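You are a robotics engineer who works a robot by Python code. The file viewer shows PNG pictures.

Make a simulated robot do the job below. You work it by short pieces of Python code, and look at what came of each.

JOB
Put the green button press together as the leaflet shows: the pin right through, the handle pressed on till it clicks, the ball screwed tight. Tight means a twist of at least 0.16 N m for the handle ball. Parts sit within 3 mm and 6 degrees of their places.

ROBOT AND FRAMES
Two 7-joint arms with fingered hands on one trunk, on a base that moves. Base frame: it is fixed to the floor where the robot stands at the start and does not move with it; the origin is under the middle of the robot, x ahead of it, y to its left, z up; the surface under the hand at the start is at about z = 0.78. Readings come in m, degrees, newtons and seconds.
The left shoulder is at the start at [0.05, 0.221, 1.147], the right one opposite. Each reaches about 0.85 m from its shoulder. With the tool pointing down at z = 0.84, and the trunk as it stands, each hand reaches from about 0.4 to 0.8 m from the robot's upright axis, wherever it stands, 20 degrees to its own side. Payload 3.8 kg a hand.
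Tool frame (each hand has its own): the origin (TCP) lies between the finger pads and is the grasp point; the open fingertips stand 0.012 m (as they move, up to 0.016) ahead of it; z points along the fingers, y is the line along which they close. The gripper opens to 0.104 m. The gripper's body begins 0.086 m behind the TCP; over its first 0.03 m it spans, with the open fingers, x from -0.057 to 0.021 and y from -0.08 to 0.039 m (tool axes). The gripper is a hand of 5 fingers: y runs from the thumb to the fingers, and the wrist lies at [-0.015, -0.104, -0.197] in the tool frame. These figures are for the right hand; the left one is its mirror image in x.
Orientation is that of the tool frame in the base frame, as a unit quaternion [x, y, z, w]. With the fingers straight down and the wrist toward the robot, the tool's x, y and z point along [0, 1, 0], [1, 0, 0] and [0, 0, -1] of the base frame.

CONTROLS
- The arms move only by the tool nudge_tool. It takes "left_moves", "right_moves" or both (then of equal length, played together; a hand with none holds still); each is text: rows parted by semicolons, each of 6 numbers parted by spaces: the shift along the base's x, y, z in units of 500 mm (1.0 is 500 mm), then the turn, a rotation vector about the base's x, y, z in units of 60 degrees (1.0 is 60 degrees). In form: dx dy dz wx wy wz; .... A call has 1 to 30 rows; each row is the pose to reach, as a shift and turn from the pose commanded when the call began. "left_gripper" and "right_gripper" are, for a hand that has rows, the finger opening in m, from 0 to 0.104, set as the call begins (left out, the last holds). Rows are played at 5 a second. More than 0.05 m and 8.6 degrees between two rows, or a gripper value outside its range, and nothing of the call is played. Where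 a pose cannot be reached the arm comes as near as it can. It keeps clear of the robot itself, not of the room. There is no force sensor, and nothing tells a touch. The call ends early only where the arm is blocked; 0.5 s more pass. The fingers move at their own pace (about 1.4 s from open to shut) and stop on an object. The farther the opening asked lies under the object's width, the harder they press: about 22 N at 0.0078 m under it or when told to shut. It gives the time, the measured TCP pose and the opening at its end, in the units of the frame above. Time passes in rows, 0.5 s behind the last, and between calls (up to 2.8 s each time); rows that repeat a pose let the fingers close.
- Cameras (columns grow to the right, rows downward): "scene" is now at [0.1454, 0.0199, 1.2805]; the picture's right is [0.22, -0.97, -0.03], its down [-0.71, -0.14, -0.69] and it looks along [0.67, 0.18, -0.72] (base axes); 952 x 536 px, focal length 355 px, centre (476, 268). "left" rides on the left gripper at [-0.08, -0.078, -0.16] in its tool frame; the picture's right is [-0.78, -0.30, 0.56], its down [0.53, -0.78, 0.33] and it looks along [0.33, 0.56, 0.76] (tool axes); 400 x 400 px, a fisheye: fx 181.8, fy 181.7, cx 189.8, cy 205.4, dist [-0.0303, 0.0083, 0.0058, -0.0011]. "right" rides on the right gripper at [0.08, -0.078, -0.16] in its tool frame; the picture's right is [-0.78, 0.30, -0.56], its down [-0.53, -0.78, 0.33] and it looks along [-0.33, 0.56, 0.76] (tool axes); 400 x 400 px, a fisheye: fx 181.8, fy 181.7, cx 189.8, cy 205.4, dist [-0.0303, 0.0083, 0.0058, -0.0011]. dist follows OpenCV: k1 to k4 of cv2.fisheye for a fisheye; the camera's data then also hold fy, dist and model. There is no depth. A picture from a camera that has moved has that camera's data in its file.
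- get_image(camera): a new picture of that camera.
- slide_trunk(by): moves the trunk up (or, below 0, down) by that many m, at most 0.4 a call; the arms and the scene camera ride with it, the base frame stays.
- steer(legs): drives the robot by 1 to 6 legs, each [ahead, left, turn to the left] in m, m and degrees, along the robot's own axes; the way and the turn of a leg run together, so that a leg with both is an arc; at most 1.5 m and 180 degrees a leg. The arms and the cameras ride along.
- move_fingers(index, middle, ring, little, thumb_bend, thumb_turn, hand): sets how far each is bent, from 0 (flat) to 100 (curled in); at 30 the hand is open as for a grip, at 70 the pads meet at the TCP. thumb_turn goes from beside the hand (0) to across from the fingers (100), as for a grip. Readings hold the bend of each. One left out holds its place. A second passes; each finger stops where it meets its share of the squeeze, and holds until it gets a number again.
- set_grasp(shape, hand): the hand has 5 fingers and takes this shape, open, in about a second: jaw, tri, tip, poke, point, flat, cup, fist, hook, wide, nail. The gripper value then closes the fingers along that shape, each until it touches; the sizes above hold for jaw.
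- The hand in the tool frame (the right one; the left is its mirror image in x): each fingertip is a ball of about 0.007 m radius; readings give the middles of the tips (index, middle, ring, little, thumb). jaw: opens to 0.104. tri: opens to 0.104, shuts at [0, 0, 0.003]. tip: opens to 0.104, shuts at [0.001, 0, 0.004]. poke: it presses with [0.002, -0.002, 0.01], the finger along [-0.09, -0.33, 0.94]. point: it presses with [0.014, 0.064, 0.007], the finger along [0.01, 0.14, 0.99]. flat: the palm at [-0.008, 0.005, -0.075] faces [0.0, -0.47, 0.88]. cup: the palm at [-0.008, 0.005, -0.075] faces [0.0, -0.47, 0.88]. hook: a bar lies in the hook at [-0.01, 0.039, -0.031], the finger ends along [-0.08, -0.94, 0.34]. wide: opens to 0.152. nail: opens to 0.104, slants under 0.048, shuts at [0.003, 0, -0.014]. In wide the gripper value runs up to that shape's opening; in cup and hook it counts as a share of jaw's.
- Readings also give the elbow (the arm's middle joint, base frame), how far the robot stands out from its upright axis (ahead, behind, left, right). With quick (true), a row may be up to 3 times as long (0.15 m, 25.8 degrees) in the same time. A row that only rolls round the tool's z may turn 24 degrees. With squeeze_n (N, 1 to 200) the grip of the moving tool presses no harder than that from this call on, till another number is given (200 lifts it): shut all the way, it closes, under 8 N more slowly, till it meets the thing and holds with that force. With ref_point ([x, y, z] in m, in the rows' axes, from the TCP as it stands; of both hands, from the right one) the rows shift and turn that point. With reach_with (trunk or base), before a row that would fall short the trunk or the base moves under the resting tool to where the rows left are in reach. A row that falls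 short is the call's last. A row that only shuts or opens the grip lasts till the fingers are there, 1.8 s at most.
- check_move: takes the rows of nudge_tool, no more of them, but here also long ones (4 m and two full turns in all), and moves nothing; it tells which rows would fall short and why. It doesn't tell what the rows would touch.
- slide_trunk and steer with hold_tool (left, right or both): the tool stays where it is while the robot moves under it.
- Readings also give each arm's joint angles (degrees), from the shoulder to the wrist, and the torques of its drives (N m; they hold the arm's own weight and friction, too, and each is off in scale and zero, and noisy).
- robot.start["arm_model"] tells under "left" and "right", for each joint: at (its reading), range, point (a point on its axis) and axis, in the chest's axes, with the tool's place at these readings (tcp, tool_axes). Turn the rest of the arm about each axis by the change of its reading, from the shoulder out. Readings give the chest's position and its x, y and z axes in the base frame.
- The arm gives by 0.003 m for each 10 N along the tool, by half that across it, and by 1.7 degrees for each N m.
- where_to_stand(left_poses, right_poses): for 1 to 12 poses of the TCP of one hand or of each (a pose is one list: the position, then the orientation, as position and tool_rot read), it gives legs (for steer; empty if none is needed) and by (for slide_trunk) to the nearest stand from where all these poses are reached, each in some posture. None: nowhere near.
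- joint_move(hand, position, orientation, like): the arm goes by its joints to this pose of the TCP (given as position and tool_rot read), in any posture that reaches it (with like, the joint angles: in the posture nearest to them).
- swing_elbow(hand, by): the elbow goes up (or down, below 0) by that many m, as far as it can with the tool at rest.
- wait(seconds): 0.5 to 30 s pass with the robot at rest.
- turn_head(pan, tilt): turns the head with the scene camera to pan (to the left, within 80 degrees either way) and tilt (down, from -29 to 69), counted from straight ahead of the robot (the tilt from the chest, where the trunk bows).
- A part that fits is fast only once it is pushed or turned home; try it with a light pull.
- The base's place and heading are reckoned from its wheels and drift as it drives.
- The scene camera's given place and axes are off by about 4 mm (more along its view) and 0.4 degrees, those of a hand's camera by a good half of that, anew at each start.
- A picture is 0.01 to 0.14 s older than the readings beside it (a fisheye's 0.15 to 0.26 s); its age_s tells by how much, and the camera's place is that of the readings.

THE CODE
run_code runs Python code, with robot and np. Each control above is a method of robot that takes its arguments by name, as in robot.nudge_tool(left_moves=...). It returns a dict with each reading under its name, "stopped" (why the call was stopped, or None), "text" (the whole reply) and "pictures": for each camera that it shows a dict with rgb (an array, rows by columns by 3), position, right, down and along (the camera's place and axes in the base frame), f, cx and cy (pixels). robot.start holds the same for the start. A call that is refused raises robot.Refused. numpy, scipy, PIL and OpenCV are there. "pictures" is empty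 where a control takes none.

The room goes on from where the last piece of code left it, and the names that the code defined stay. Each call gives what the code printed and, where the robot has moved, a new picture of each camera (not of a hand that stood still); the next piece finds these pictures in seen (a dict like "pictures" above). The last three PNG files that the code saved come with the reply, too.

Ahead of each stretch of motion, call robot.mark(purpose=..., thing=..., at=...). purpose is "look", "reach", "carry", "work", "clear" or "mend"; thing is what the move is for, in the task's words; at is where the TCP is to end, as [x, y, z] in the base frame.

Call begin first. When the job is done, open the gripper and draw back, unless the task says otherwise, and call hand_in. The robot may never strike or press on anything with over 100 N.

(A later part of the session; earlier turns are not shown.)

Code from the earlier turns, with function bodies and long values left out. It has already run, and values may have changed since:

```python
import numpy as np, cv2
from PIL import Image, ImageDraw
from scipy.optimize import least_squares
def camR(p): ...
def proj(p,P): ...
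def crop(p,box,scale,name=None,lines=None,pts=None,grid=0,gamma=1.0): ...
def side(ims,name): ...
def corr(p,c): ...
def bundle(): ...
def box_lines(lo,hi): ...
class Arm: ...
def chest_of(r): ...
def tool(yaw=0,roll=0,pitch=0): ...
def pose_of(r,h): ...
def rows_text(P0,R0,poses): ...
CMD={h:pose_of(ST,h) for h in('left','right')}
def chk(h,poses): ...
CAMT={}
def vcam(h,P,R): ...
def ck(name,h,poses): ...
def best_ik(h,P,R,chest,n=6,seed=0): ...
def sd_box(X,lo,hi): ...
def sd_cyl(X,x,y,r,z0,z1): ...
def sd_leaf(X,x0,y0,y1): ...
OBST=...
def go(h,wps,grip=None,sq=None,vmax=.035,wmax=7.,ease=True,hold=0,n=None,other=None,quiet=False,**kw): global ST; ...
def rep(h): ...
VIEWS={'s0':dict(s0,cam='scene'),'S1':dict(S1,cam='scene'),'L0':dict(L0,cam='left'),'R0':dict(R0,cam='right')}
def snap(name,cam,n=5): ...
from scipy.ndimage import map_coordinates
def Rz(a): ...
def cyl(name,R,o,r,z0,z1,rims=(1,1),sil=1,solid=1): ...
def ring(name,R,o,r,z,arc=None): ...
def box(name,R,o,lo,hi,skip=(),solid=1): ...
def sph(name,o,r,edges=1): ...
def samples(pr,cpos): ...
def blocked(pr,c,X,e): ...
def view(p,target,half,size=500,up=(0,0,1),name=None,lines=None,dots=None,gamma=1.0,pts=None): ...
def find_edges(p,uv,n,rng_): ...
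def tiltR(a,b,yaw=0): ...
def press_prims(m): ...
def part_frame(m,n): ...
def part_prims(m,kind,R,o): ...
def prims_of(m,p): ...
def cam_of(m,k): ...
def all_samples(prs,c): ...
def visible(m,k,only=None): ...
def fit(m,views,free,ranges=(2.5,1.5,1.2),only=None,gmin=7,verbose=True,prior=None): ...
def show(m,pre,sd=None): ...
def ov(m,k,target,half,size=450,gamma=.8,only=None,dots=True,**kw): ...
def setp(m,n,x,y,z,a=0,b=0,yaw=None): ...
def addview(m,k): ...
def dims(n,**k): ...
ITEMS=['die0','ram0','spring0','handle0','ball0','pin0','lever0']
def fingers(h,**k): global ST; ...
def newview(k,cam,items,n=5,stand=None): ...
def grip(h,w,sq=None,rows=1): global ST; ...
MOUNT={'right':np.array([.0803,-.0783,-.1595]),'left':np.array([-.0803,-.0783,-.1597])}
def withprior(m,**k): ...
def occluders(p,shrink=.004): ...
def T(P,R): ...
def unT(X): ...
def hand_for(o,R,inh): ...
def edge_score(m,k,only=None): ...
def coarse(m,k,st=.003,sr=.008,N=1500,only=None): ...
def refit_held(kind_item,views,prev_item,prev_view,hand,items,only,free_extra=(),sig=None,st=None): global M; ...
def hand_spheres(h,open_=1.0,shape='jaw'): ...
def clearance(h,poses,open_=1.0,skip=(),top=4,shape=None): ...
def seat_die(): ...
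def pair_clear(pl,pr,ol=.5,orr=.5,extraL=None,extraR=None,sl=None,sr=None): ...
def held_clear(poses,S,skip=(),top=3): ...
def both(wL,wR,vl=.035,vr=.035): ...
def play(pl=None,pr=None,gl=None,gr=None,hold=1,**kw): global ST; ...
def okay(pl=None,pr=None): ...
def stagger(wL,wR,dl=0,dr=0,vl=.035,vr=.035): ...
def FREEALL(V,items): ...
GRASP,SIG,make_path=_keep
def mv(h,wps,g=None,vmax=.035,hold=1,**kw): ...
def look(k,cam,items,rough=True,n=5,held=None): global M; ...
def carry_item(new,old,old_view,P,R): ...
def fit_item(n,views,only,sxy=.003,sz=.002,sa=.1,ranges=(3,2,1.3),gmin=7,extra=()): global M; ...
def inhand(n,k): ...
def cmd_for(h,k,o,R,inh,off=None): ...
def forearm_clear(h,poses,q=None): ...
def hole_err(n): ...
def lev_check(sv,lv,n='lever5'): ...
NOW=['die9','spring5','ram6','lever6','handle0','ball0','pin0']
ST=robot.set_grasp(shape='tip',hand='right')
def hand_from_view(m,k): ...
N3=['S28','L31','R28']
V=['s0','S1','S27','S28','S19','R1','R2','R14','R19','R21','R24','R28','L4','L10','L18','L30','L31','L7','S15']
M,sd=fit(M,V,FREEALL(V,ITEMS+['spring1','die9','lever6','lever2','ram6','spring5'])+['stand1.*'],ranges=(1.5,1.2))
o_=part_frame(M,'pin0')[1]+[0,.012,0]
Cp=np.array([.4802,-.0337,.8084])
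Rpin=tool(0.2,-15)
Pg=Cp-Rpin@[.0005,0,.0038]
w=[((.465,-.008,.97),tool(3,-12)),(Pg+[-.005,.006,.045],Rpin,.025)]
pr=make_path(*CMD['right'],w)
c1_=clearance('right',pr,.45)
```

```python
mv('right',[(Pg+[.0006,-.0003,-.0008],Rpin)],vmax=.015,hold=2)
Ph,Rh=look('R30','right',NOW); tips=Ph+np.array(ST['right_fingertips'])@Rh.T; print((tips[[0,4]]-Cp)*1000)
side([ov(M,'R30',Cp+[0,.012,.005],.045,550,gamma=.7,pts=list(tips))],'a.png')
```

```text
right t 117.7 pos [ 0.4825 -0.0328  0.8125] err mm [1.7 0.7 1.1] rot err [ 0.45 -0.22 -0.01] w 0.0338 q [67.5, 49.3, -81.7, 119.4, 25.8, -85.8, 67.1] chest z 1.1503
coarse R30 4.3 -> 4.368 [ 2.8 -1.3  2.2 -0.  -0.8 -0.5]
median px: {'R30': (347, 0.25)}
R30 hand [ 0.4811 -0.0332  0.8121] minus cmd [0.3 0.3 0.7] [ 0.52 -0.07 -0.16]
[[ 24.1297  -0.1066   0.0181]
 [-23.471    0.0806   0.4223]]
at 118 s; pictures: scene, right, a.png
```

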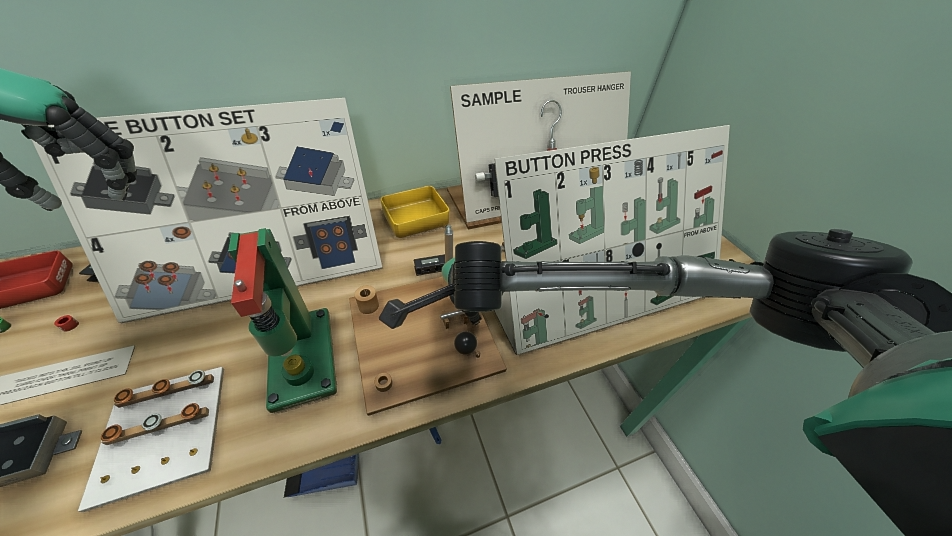

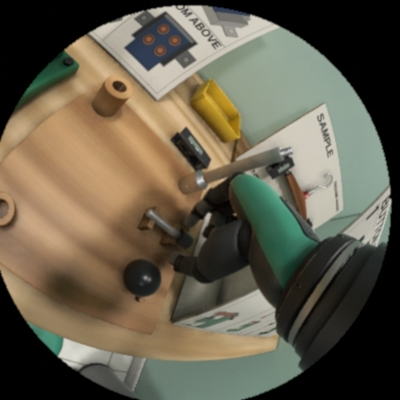

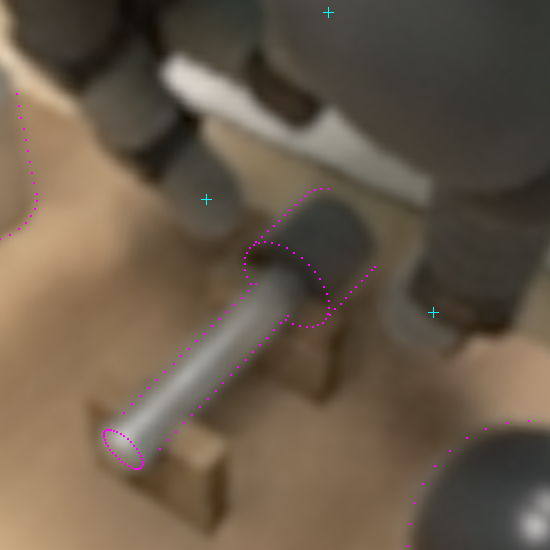

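```python
grip('right',0.0,sq=20)
robot.mark(purpose="carry", thing="pin", at=[0.529,0.162,0.982])
P0=CMD['right'][0]
mv('right',[(P0+[0,0,.015],Rpin,.008),(P0+[-.004,.012,.05],Rpin,.02)],hold=2); print(ST['right_fingertips'])
NP=[i for i in NOW if i!='pin0']
Ph,Rh=look('R31','right',NP,held='pin1'); look('S29','scene',NP,rough=False,held='pin1',n=8)
carry_item('pin1','pin0','R30',Ph,Rh); show(M,['pin1'])
for k in('R31','S29'): VIEWS[k]['items'].append('pin1')
o_=part_frame(M,'pin1')[1]+[0,.012,0]
side([ov(M,k,o_,.04,600,gamma=.8) for k in('R31','S29')],'a.png')
```

```text
right t 119.6 pos [ 0.4825 -0.0328  0.8128] err mm [1.7 0.7 1.4] rot err [ 0.38 -0.15 -0.1 ] w 0.0122 q [67.5, 49.4, -81.6, 119.4, 25.8, -85.7, 67.1] chest z 1.1498
  bend [66.0, 97.0, 99.0, 100.0, 65.0, 100.0] tips [[0.0008, 0.0117, 0.0034], [-0.0096, -0.0043, -0.0527], [-0.0255, -0.0072, -0.0606], [-0.0356, -0.0087, -0.0666], [-0.0005, -0.014, 0.0025]] tq [11.76, 3.45, 9.07, 4.23, -0.69, 0.25, -0.04] None
right t 121.9 pos [ 0.4774 -0.0198  0.8623] err mm [0.6 1.7 0.9] rot err [ 0.05  0.18 -0.06] w 0.0121 q [72.0, 48.0, -78.9, 122.8, 31.3, -92.5, 65.9] chest z 1.1516
[[0.0008, 0.0117, 0.0034], [-0.0076, -0.0028, -0.0592], [-0.0246, -0.0039, -0.0658], [-0.0365, -0.0056, -0.0713], [0.0002, -0.0135, 0.002]]
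coarse R31 4.066 -> 4.558 [0.2 0.1 1.5 1.5 0.4 1. ]
median px: {'R31': (177, 0.14)}
R31 hand [ 0.4762 -0.0223  0.8626] minus cmd [-0.6 -0.8  1.2] [-0.03  0.01 -0.14]
median px: {'S29': (691, 0.18)}
pin1 x=475.1 y=-13.9 z=858.8 a=-0.4 b=0.1 yaw=0.2
at 122 s; pictures: scene, right, a.png
```

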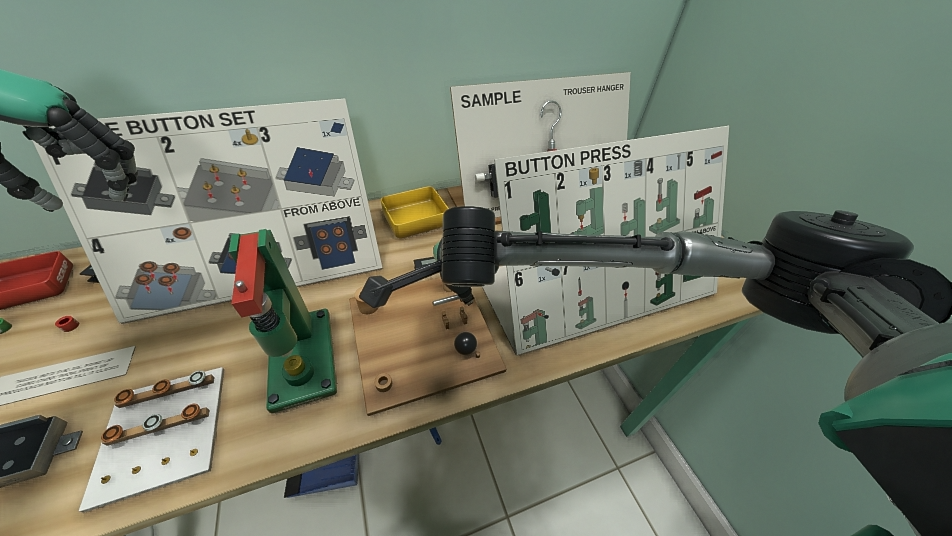

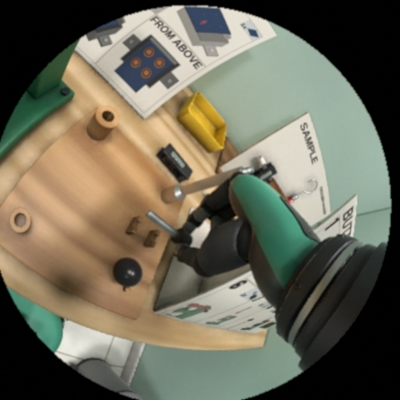

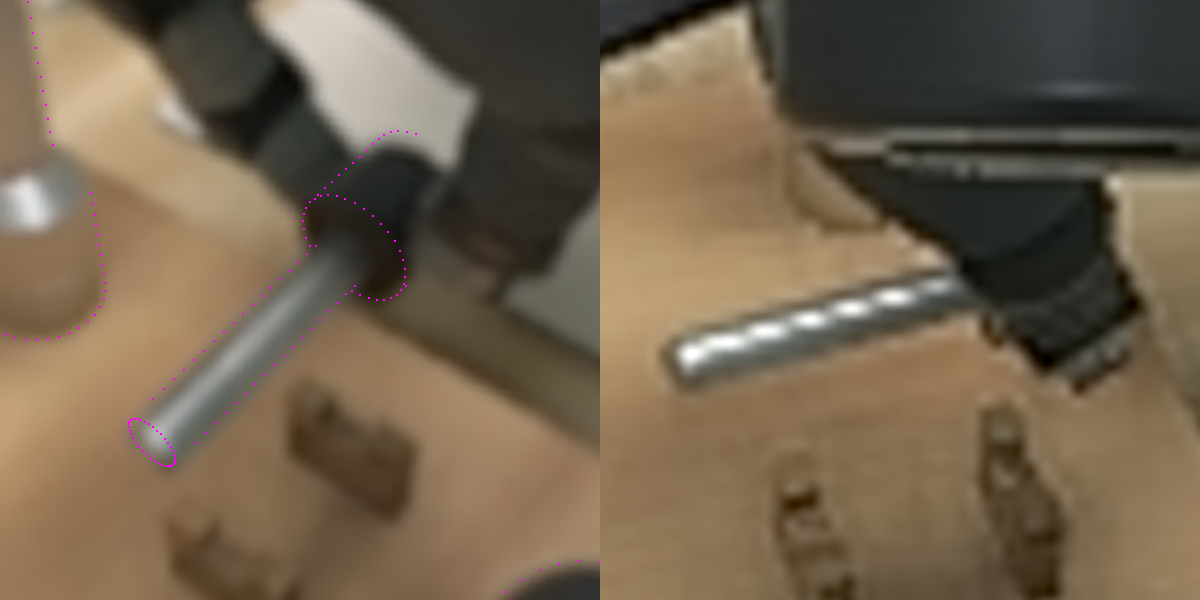

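```python
INH=inhand('pin1','R31'); Rp=Rz(M['p.yaw'])
Hh=np.array([M['p.x'],M['p.y'],M['p.z']])+Rp@[M['pd.hx'],0,M['pd.hz']]
def pin_at(gap): return Hh+Rp@[0,-M['pd.cw']-gap-M['pind.L'],0]
Pt,Rt=cmd_for('right','R31',pin_at(.004),Rp,INH,off=np.array([.0004,.0003,-.0008])); print(Hh,Pt)
w=[((.48,.02,.93),Rt),((.515,.10,.98),Rt),(Pt-[0,.015,0],Rt,.025),(Pt,Rt,.008)]
pr=make_path(*CMD['right'],w); PIN=np.array([np.r_[INH[:3,3]+INH[:3,1]*t,.004] for t in(0,.02,.0375)])
c1_=clearance('right',pr,.12); print(len(pr),c1_,held_clear(pr,PIN),forearm_clear('right',pr[::2])[:2],pair_clear([CMD['left']]*30,pr),clearance('right',[(Pt+[0,.0454,0],Rt)],.12))
if okay(pr=pr) and c1_[0][1]>8:
    play(pr=pr,hold=2); print(ST['right_fingertips'])
    Ph,Rh=look('R32','right',NP,held='pin2',n=6); look('S30','scene',NP,rough=False,held='pin2',n=8); look('L32','left',NP,held='pin2',n=6)
    carry_item('pin2','pin1','R31',Ph,Rh); show(M,['pin2']); print(pin_at(.004))
    for k in('R32','S30','L32'): VIEWS[k]['items'].append('pin2'); VIEWS[k]['shrink']=.008
    side([ov(M,k,Hh+[0,-.035,0],.04,560,gamma=.8) for k in('R32','S30','L32')],'a.png')
```

```text
[0.5288 0.2348 0.9781] [0.5305 0.1624 0.981 ]
12 [('handle', 21, 0), ('leaf', 27, 0), ('column', 37, 11), ('lever', 44, 11)] [('column', 3, 11), ('lever', 13, 11), ('arm', 56, 11)] (np.float64(0.098), 'lever') (103, 11) [('column', -5, 0), ('lever', 4, 0), ('spring', 41, 0), ('arm', 52, 0)]
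every row is in reach
right t 125.1 pos [0.5311 0.164  0.9818] err mm [0.6 1.6 0.8] rot err [0.02 0.03 0.06] w 0.0113 q [93.4, 10.6, -79.8, 91.7, 45.4, -102.6, 67.3] chest z 1.1505
[[0.0008, 0.0117, 0.0034], [-0.0076, -0.0028, -0.0592], [-0.0246, -0.0039, -0.0658], [-0.0365, -0.0056, -0.0713], [0.0019, -0.0137, 0.0029]]
coarse R32 4.28 -> 4.427 [ 1.4 -2.9  0.7 -0.4  0.5  0.5]
median px: {'R32': (554, 0.26)}
R32 hand [0.5318 0.1625 0.9806] minus cmd [ 1.3  0.1 -0.4] [-0.04  0.   -0.14]
median px: {'S30': (914, 0.2)}
coarse L32 4.088 -> 4.123 [-0.  -1.5 -1.5 -0.9  0.7 -0.7]
median px: {'L32': (615, 0.26)}
L32 hand [0.5795 0.3723 1.0506] minus cmd [ 0.3 -0.9  0.6] [-0.13  0.07  0.01]
pin2 x=530.7 y=170.9 z=976.8 a=-0.0 b=-0.0 yaw=0.2
[0.529  0.1705 0.9781]
at 125 s; pictures: scene, right, a.png
```

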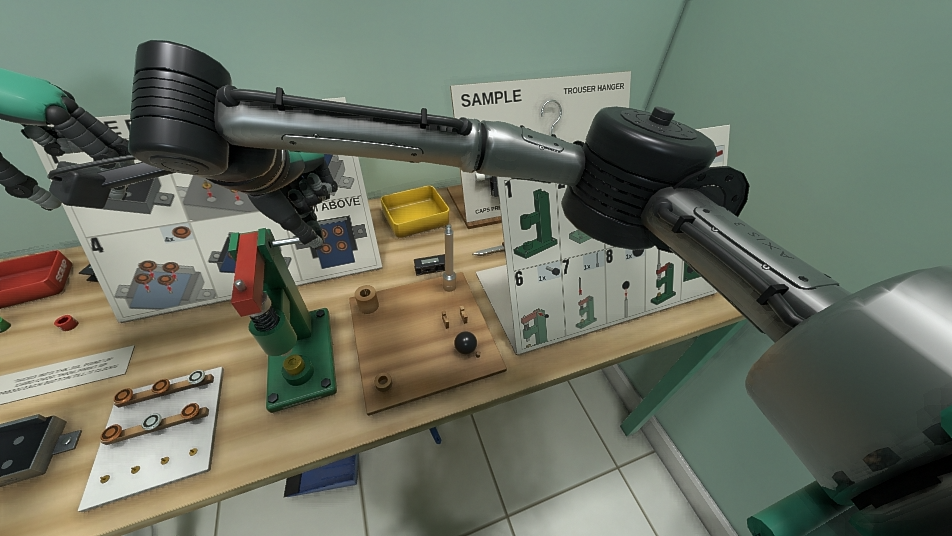

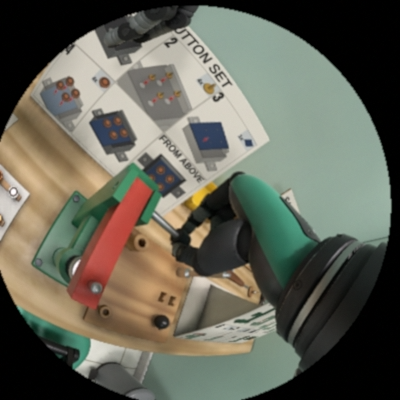

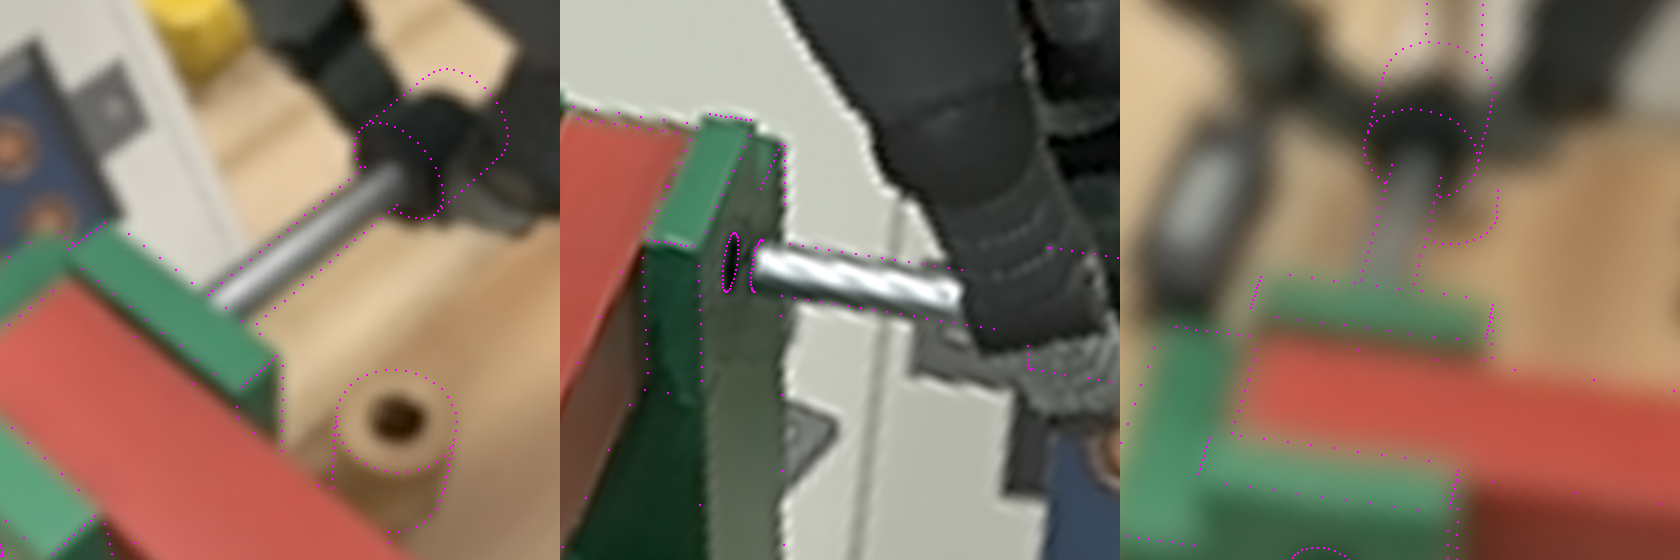

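```python
import matplotlib; matplotlib.use('Agg'); import matplotlib.pyplot as plt
def shaft_profile(n,k,t0,t1,axis=1,half=.009,sign=1):
    """mean colour across the part's axis, lateral offset in m, linear light"""
    Rq,oq=part_frame(M,n); q=cam_of(M,k); a=Rq[:,axis]*sign; ts=np.linspace(t0,t1,14); s=np.linspace(-half,half,121); out=0
    for t in ts:
        c=oq+a*t; l=np.cross(a,c-q['position']); l/=np.linalg.norm(l); uv=proj(q,c+s[:,None]*l)-.5
        out=out+np.stack([map_coordinates((q['rgb'][...,j]/255)**2.2,[uv[:,1],uv[:,0]],order=3) for j in range(3)],1)/len(ts)
    return s,out,l
fig,axs=plt.subplots(2,3,figsize=(15,7))
for j,(k,segs) in enumerate((('R32',((.006,.016),(.022,.031))),('S30',((.014,.024),(.027,.036))),('L32',((.009,.014),(.014,.02))))):
    for i,(a,b) in enumerate(segs):
        s_,o,l=shaft_profile('pin2',k,a,b)
        for c_,col in zip(o.T,'rgb'): axs[i,j].plot(s_*1000,c_,col)
        axs[i,j].plot(s_*1000,o[:,0]-o[:,2],'k'); axs[i,j].set_title('%s t=%d..%d l=%s'%(k,a*1000,b*1000,l.round(2))); axs[i,j].set_xticks(range(-9,10)); axs[i,j].grid()
plt.tight_layout(); plt.savefig('a.png',dpi=95); plt.close()
```

```text
Traceback (most recent call last):
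  File "code92", line 2, in <module>
    import matplotlib; matplotlib.use('Agg'); import matplotlib.pyplot as plt
    ^^^^^^^^^^^^^^^^^
ModuleNotFoundError: No module named 'matplotlib'
at 125 s; pictures: none, as the robot has not moved
```

```python
def shaft_profile(n,k,t0,t1,axis=1,half=.009,sign=1):
    Rq,oq=part_frame(M,n); q=cam_of(M,k); a=Rq[:,axis]*sign; ts=np.linspace(t0,t1,14); s=np.linspace(-half,half,121); out=0
    lin=(q['rgb']/255)**2.2
    for t in ts:
        c=oq+a*t; l=np.cross(a,c-q['position']); l/=np.linalg.norm(l); uv=proj(q,c+s[:,None]*l)-.5
        out=out+np.stack([map_coordinates(lin[...,j],[uv[:,1],uv[:,0]],order=3) for j in range(3)],1)/len(ts)
    return s,out,l
def plot(s,o,title,W=500,H=300):
    I=Image.new('RGB',(W,H),'white'); d=ImageDraw.Draw(I); X=lambda v:(v-s[0])/(s[-1]-s[0])*(W-1); mx=max(o.max(),1e-3)*1.05; Y=lambda v:H-20-v/mx*(H-35)
    for v in range(int(round(s[0]*1000)),int(round(s[-1]*1000))+1):
        d.line([X(v/1000),0,X(v/1000),H],fill=(225,225,225) if v else (120,120,120)); d.text((X(v/1000)-4,H-12),str(v),fill='black')
    for c_,col in zip(list(o.T)+[o[:,0]-o[:,2]],('red','green','blue','black')): d.line([(X(a),Y(b)) for a,b in zip(s,c_)],fill=col,width=2)
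    d.text((5,2),title,fill='black'); return I
rows_=[]
for i in(0,1):
    ims=[]
    for k,segs in(('R32',((.006,.016),(.02,.03))),('S30',((.014,.024),(.027,.034))),('L32',((.009,.014),(.014,.02)))):
        s_,o,l=shaft_profile('pin2',k,*segs[i]); ims.append(plot(s_,o,'%s %s l=%s'%(k,segs[i],l.round(2))))
    rows_.append(np.hstack([np.array(x) for x in ims]))
Image.fromarray(np.vstack(rows_)).save('a.png')
```

```text
at 125 s; pictures: a.png
```

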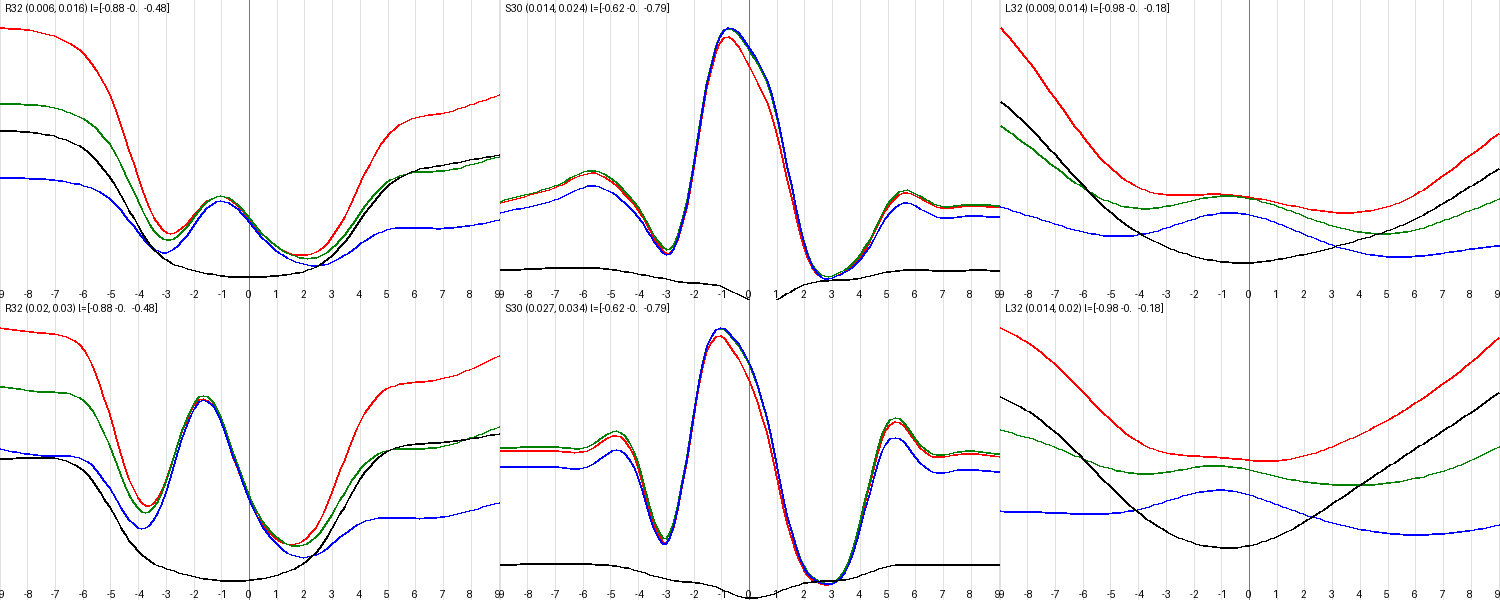

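```python
from scipy.special import erf
def centre(n,k,t,dt=.002,mode='chroma',r=.004,half=.0085,axis=1,sign=1):
    s,o,l=shaft_profile(n,k,t-dt,t+dt,axis=axis,half=half,sign=sign)
    if mode=='chroma':
        y=o[:,0]-o[:,2]*np.clip(np.mean(o[55:66,0])/np.mean(o[55:66,2]),.85,1.15)
        def f(x):
            c,sg,a,b,m_=x; A=.5*(1-erf((s-c*1e-3+r)/(sg*1e-3*1.414))); B=.5*(1+erf((s-c*1e-3-r)/(sg*1e-3*1.414))); return m_+(a-m_)*A+(b-m_)*B-y
        x=least_squares(f,[0,1.,y[0],y[-1],y[60]]).x; return x[0],l
    y=o.mean(1); g=np.gradient(y); lo=(s>-r-.0016)&(s<-r+.0012); hi=(s<r+.0016)&(s>r-.0012)
    return (s[lo][np.argmin(g[lo])]+s[hi][np.argmax(g[hi])])/2*1000,l
M['pind.rs']=.004; ts=np.arange(.008,.038,.004)
print('t mm      ',(ts*1000).round())
for n,k,mode in(('pin0','R29','chroma'),('pin0','R30','chroma'),('pin0','L7','chroma'),('pin0','S27','chroma'),('pin1','R31','chroma'),('pin1','S29','chroma'),('pin2','R32','chroma'),('pin2','S30','lum'),('pin2','L32','chroma')):
    v=[centre(n,k,t,mode=mode) for t in ts]; print(n,k,np.array([x[0] for x in v]).round(2),v[3][1].round(2))
side([ov(M,'S30',Hh+[0,-.02,0],.017,600,gamma=.8),ov(M,'R32',Hh+[0,-.045,0],.03,600,gamma=.8)],'a.png')
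```

```text
t mm       [ 8. 12. 16. 20. 24. 28. 32. 36.]
pin0 R29 [-0.96 -2.85 -0.53 -0.2  -0.02 -0.02  0.41  0.13] [-0.91 -0.   -0.41]
pin0 R30 [ 0.44  0.48  0.14  0.19  0.12 -0.12 -0.29 -0.17] [-0.88 -0.   -0.48]
pin0 L7 [-0.66 -0.15  0.07 -0.3  -0.37  0.3  -0.11 -0.29] [-0.99 -0.   -0.11]
pin0 S27 [-0.76 -0.63 -0.58 -0.48 -0.47 -0.47 -0.25 -0.11] [-0.81 -0.   -0.58]
pin1 R31 [-0.34  0.09  0.1   0.01  0.11  0.22  0.31  0.32] [-0.88 -0.01 -0.48]
pin1 S29 [0.61 0.5  0.49 0.6  0.76 0.7  0.74 0.87] [-0.79 -0.01 -0.62]
pin2 R32 [-0.25 -0.26 -0.41 -0.54 -0.72 -0.81 -0.91 -1.26] [-0.88 -0.   -0.48]
pin2 S30 [ 1.06  0.71 -0.85  0.57  0.5   0.28  0.21  0.14] [-0.62 -0.   -0.79]
pin2 L32 [-67.32  -3.22  -1.38  -0.99  -1.11  -1.52  -1.82  -3.26] [-0.98 -0.   -0.18]
at 125 s; pictures: a.png
```

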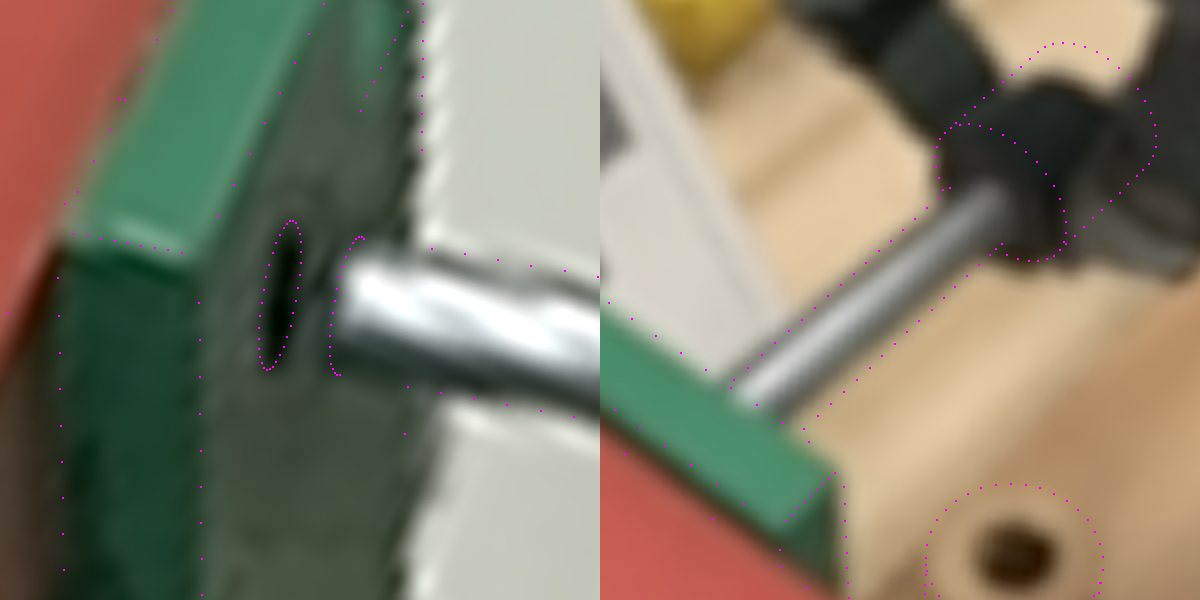

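```python
def pin_update(n,meas,sig0=(3,3,.03,.03)):
    """meas: (view, t list, mode, sigma mm); moves item n by the least-squares line offset"""
    A=[];b=[];rows=[]
    for k,ts,mode,sg in meas:
        v=[centre(n,k,t,mode=mode) for t in ts]; c=np.array([x[0] for x in v]); l=v[len(v)//2][1]; t=np.array(ts)*1000
        good=np.abs(c-np.median(c))<.8; c=c[good]; t=t[good]; tm=t.mean(); sl=np.polyfit(t,c,1)[0]
        print(k,c.round(2),'mean %.2f slope %.3f'%(c.mean(),sl),l.round(2))
        A.append(np.array([l[0],l[2],l[0]*(tm-41.4),l[2]*(tm-41.4)])/sg); b.append(c.mean()/sg)
        ss=sg*1.2/np.ptp(t); A.append(np.array([0,0,l[0],l[2]])/ss); b.append(sl/ss)
    A=np.r_[A,np.diag(1/np.array(sig0))]; b=np.r_[b,np.zeros(4)]; x=np.linalg.lstsq(A,b,rcond=None)[0]; sd=np.sqrt(np.diag(np.linalg.inv(A.T@A)))
    M[n+'.x']+=(x[0]-41.4*x[2])/1000; M[n+'.z']+=(x[1]-41.4*x[3])/1000; M[n+'.yaw']-=x[2]; M[n+'.a']+=x[3]
    Rq,oq=part_frame(M,n); tip=Rp.T@(oq+Rq@[0,M['pind.L'],0]-Hh)
    print('step',x.round(3),'sd',sd.round(3),'\ntip from hole axis (x, gap, z) mm',(np.array([tip[0],-M['pd.cw']-tip[1],tip[2]])*1000).round(2),'yaw,pitch',np.degrees([M[n+'.yaw']-M['p.yaw'],M[n+'.a']]).round(1))
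for it in range(2):
    pin_update('pin2',[('R32',np.arange(.008,.033,.004),'chroma',.25),('S30',np.arange(.012,.036,.004),'lum',.2),('L32',np.arange(.017,.028,.002),'chroma',.5)])
INH=inhand('pin2','R32'); P1,R1=cmd_for('right','R32',pin_at(.004),Rp,INH); print((P1-CMD['right'][0])*1000)
mv('right',[(P1,R1)],vmax=.003,hold=2); print(ST['right_fingertips'])
def pin_look(i,prev,prevview):
    n='pin%d'%i; r_,s_,l_='Rp%d'%i,'Sp%d'%i,'Lp%d'%i
    Ph,Rh=look(r_,'right',NP,held=n,n=6); look(s_,'scene',NP,rough=False,held=n,n=8); look(l_,'left',NP,held=n,n=8)
    carry_item(n,prev,prevview,Ph,Rh); show(M,[n])
    for k in(r_,s_,l_): VIEWS[k]['items'].append(n); VIEWS[k]['shrink']=.008
    return n,r_,s_,l_
n,r_,s_,l_=pin_look(3,'pin2','R32')
for it in range(2):
    pin_update(n,[(r_,np.arange(.008,.033,.004),'chroma',.25),(s_,np.arange(.012,.036,.004),'lum',.2),(l_,np.arange(.017,.028,.002),'chroma',.5)])
side([ov(M,k,Hh+[0,-.03,0],.03,520,gamma=.8) for k in(r_,s_,l_)],'a.png')
```

```text
R32 [-0.25 -0.26 -0.41 -0.54 -0.72 -0.81 -0.91] mean -0.56 slope -0.030 [-0.88 -0.   -0.48]
S30 [0.71 0.57 0.5  0.28 0.21] mean 0.45 slope -0.026 [-0.62 -0.   -0.79]
L32 [-1.22 -1.03 -0.98 -1.04 -1.2  -1.42] mean -1.15 slope -0.022 [-0.98 -0.   -0.18]
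step [ 1.992 -1.501  0.02   0.017] sd [0.525 0.583 0.017 0.019] 
tip from hole axis (x, gap, z) mm [ 3.68  3.64 -2.71] yaw,pitch [-1.1  1. ]
R32 [ 0.03 -0.07 -0.1  -0.14 -0.21 -0.16 -0.18] mean -0.12 slope -0.008 [-0.87  0.02 -0.5 ]
S30 [0.   0.07 0.   0.   0.  ] mean 0.01 slope -0.001 [-0.62  0.02 -0.78]
L32 [ 0.18  0.24  0.18  0.03 -0.13 -0.31] mean 0.03 slope -0.054 [-0.98  0.02 -0.21]
step [ 0.317 -0.171  0.01  -0.004] sd [0.544 0.602 0.017 0.019] 
tip from hole axis (x, gap, z) mm [ 4.    3.64 -2.88] yaw,pitch [-1.7  0.7]
[-2.5417 -0.3017  3.5259]
right t 126.0 pos [0.5275 0.1632 0.985 ] err mm [-0.5  1.1  0.4] rot err [ 0.11 -0.28 -0.18] w 0.012 q [93.7, 11.1, -79.8, 93.0, 45.4, -102.7, 66.3] chest z 1.1505
[[0.0008, 0.0117, 0.0034], [-0.0076, -0.0028, -0.0592], [-0.0246, -0.0039, -0.0658], [-0.0365, -0.0056, -0.0713], [0.0019, -0.0137, 0.0029]]
coarse Rp3 3.748 -> 4.424 [-1.3 -3.2  3.   0.8 -0.   1.6]
median px: {'Rp3': (562, 0.25)}
Rp3 hand [0.5282 0.1618 0.9843] minus cmd [ 0.2 -0.3 -0.3] [ 0.01 -0.33 -0.28]
median px: {'Sp3': (911, 0.2)}
coarse Lp3 4.167 -> 4.196 [ 0.6 -1.2 -0.5 -0.5  0.5 -0.8]
median px: {'Lp3': (611, 0.22)}
Lp3 hand [0.5793 0.3723 1.0508] minus cmd [ 0.1 -0.9  0.8] [-0.14  0.06  0.02]
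pin3 x=527.9 y=170.1 z=978.2 a=0.0 b=-0.3 yaw=0.0
Rp3 [-0.24 -0.2  -0.24 -0.24 -0.28 -0.33 -0.33] mean -0.26 slope -0.005 [-0.86 -0.   -0.51]
Sp3 [-0.07 -0.14  0.   -0.07 -0.07] mean -0.07 slope 0.001 [-0.62  0.   -0.79]
Lp3 [-0.98 -0.74 -0.63 -0.64 -0.75 -0.92] mean -0.78 slope 0.004 [-0.98 -0.   -0.18]
step [ 0.737 -0.49   0.003 -0.001] sd [0.541 0.593 0.017 0.019] 
tip from hole axis (x, gap, z) mm [-0.22  4.4  -0.35] yaw,pitch [-0.3 -0. ]
Rp3 [0.07 0.11 0.09 0.09 0.07 0.03 0.05] mean 0.07 slope -0.002 [-0.86  0.   -0.51]
Sp3 [ 0.    0.    0.   -0.07  0.  ] mean -0.01 slope -0.001 [-0.62  0.   -0.79]
Lp3 [-0.24 -0.06  0.01 -0.03 -0.17 -0.36] mean -0.14 slope -0.014 [-0.98  0.   -0.18]
step [ 0.058 -0.014  0.003  0.   ] sd [0.544 0.596 0.017 0.019] 
tip from hole axis (x, gap, z) mm [-0.16  4.4  -0.37] yaw,pitch [-0.5 -0. ]
at 126 s; pictures: scene, right, a.png
```

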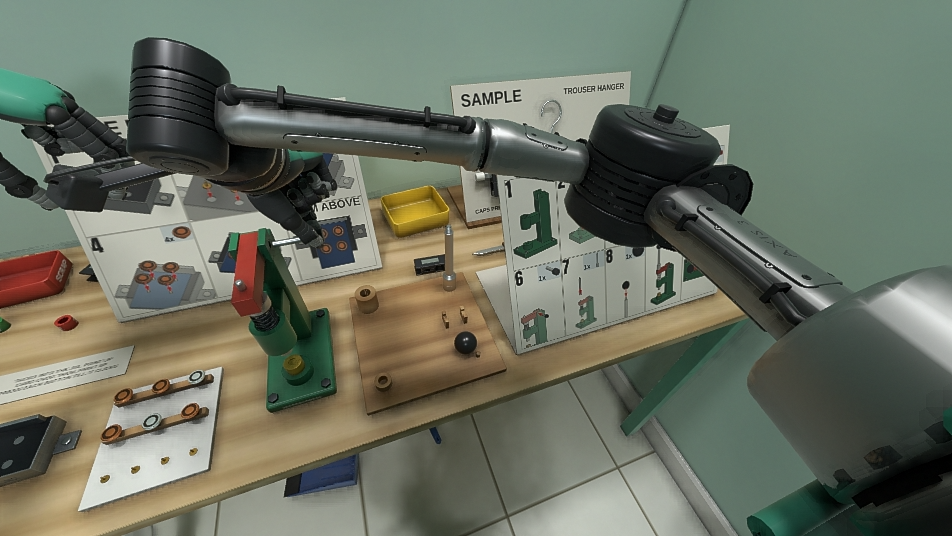

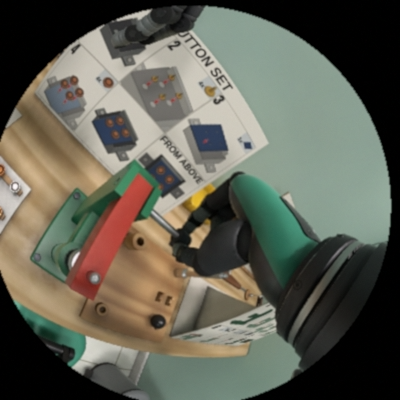

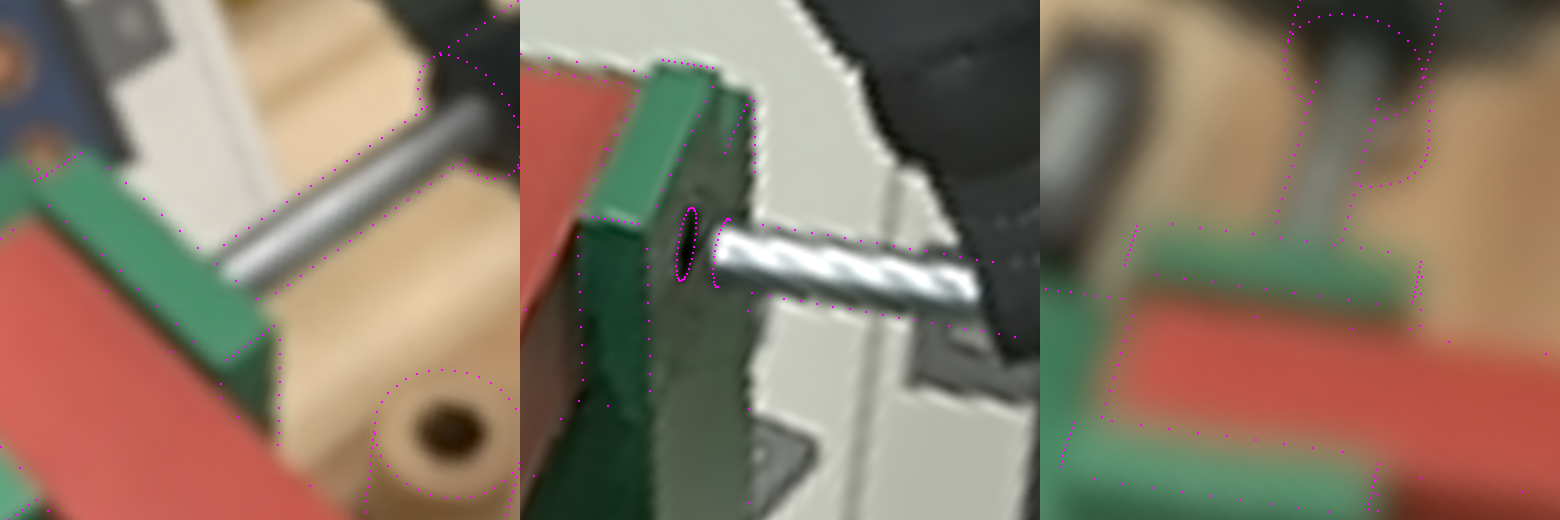

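```python
import inspect
ims=[ov(M,k,Hh+[0,-.02,0],.06,size=480) for k in('Rp3','Sp3','Lp3')]
side(ims,'a.png')
print(Hh, pin_at(.0044), part_frame(M,'pin3'))
```

```text
[0.5288 0.2348 0.9781] [0.529  0.1701 0.9781] (array([[ 1.    ,  0.0055, -0.0058],
       [-0.0055,  1.    ,  0.0005],
       [ 0.0058, -0.0005,  1.    ]]), array([0.5284, 0.1701, 0.9777]))
at 126 s; pictures: a.png
```

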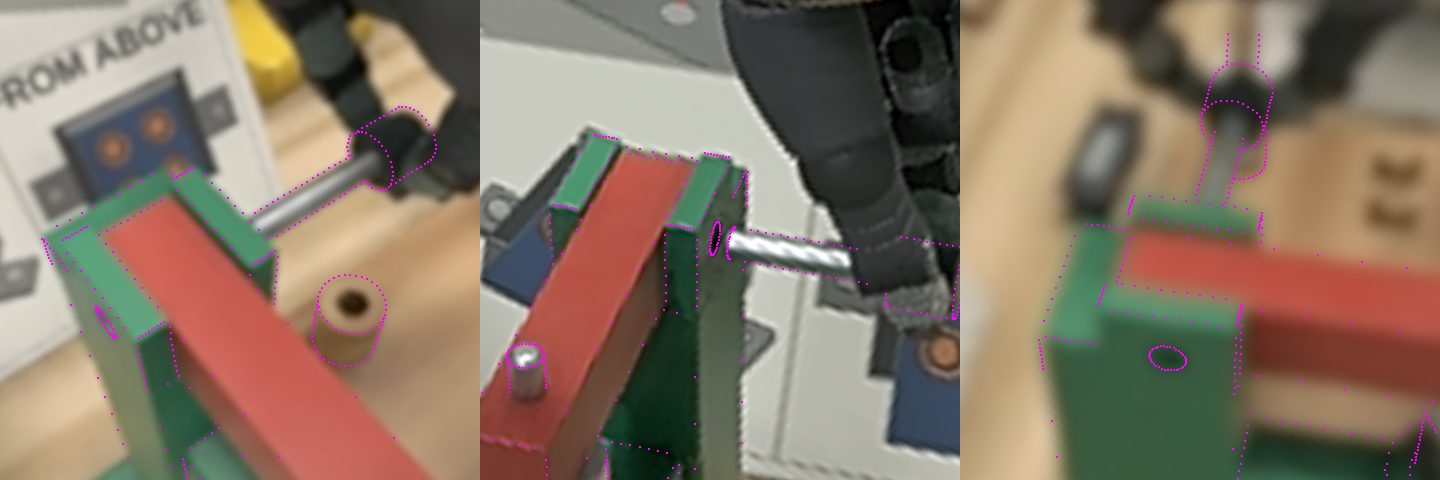

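```python
P0,R0=CMD['right']; PIN0=(P0.copy(),R0.copy())
d=Rp@[0,1,0]
c=np.array([.00025,0,.0003])
robot.mark(purpose='work',thing='pin',at=list(map(float,P0+c+d*.0458)))
path=[(P0+c+d*s,R0) for s in(.0015,.003,.0045,.006,.0075,.009,.010)]
r=play(pr=path,hold=2)
print(r['right_joint torques'],r['right_fingertips'])
n,r_,s_,l_=pin_look(4,'pin3','Rp3')
ims=[ov(M,k,Hh+[0,-.02,0],.06,size=480) for k in(r_,s_,l_)]
side(ims,'a.png')
```

```text
right t 127.9 pos [0.5284 0.1719 0.9863] err mm [ 0.2 -0.2  1.4] rot err [ 0.1  -0.13 -0.28] w 0.0121 q [94.7, 9.3, -80.7, 91.1, 46.2, -102.3, 66.9] chest z 1.1504
[16.94, -0.82, 10.15, 2.19, -0.64, 0.06, 0.01] [[0.0012, 0.0133, 0.0044], [-0.0076, -0.0028, -0.0592], [-0.0246, -0.0039, -0.0658], [-0.0365, -0.0056, -0.0713], [-0.0002, -0.0139, 0.0021]]
coarse Rp4 3.671 -> 4.398 [-2.  -0.1  1.1  1.2 -0.   1.7]
median px: {'Rp4': (596, 0.23)}
Rp4 hand [0.5293 0.1717 0.9849] minus cmd [ 1.1 -0.4  0. ] [ 0.04 -0.26 -0.34]
median px: {'Sp4': (892, 0.21)}
coarse Lp4 4.088 -> 4.117 [ 0.2 -1.8 -0.3 -1.   0.7 -0.9]
median px: {'Lp4': (618, 0.25)}
Lp4 hand [0.5795 0.3723 1.0507] minus cmd [ 0.3 -0.9  0.7] [-0.13  0.07  0.02]
pin4 x=529.6 y=180.1 z=978.3 a=0.0 b=-0.3 yaw=-0.4
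at 128 s; pictures: scene, right, a.png
```

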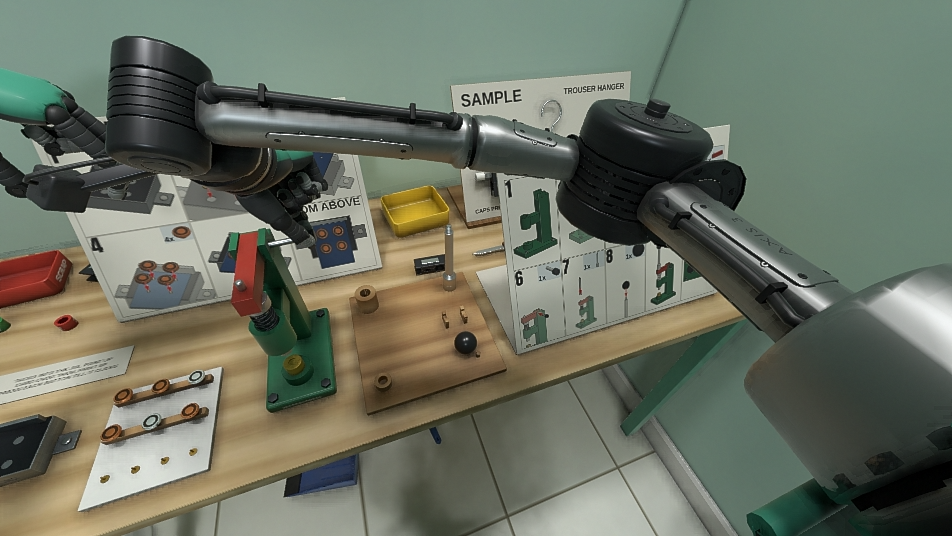

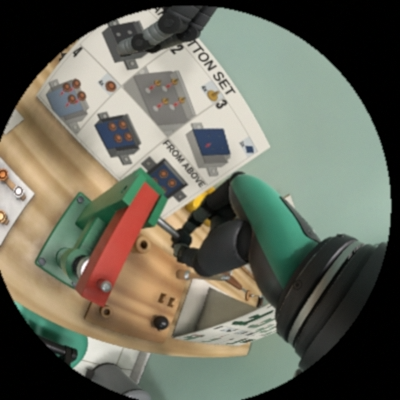

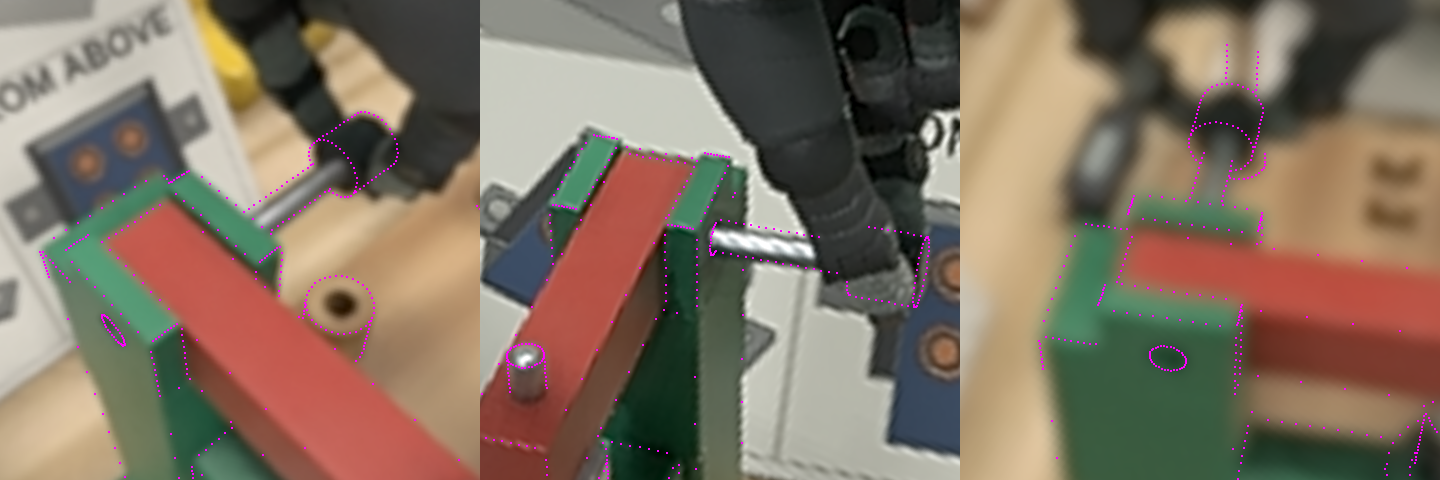

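```python
from PIL import Image
print(VIEWS['Rp4'].keys())
def getp(k):
    v=VIEWS[k]
    return v.get('p',v)
a=crop(getp('Rp3'),(150,205,215,270),7); b=crop(getp('Rp4'),(150,205,215,270),7)
side([a,b],'a.png')
a=crop(getp('Sp3'),(250,220,330,265),9); b=crop(getp('Sp4'),(250,220,330,265),9)
side([a,b],'b.png')
```

```text
dict_keys(['position', 'right', 'down', 'along', 'f', 'cx', 'cy', 'fy', 'dist', 'model', 'age_s', 'rgb', 'cam', 'hand', 'st', 'items', 'stand', 'held', 'grad', 'coef', 'shrink'])
at 128 s; pictures: a.png, b.png
```

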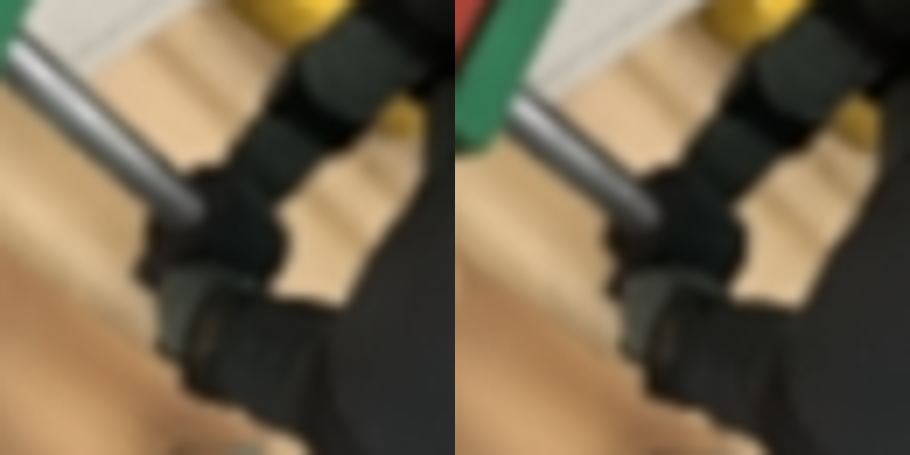

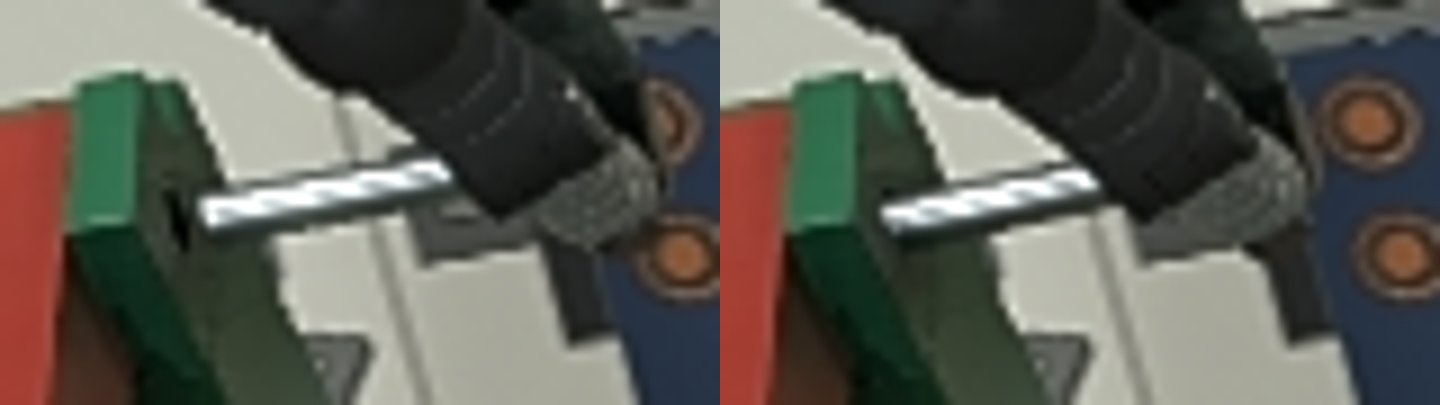

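```python
for k,ts,mode in(('Rp3',[.008,.012,.016,.020,.024,.028,.032],'chroma'),('Rp4',[.006,.009,.012,.015,.018,.021,.024],'chroma'),('Lp3',[.008,.012,.016,.02],'chroma'),('Lp4',[.005,.008,.011,.014],'chroma'),('Sp3',[.012,.016,.020,.024,.028,.032,.036],'g'),('Sp4',[.012,.015,.018,.021,.024,.027,.030,.033],'g')):
    n='pin'+k[-1]
    v=[centre(n,k,t,mode=mode) for t in ts]
    print(k,np.array([x[0] for x in v]).round(2),v[len(v)//2][1].round(2))
side([ov(M,k,Hh+[0,-.04,0],.035,size=480) for k in('Rp4','Sp4','Lp4')],'a.png')
```

```text
Rp3 [0.03 0.09 0.07 0.08 0.07 0.04 0.07] [-0.86  0.   -0.51]
Rp4 [0.44 0.58 0.67 0.78 0.88 1.07 1.28] [-0.86  0.01 -0.51]
Lp3 [-2.26 -0.81 -0.37 -0.  ] [-0.98  0.01 -0.19]
Lp4 [0.95 1.21 1.34 1.23] [-0.98  0.01 -0.19]
Sp3 [ 0.   -1.2   0.    0.   -0.07  0.   -0.07] [-0.62  0.   -0.79]
Sp4 [0.64 0.57 0.71 0.71 0.92 0.99 0.21 0.28] [-0.62  0.   -0.79]
at 128 s; pictures: a.png
```

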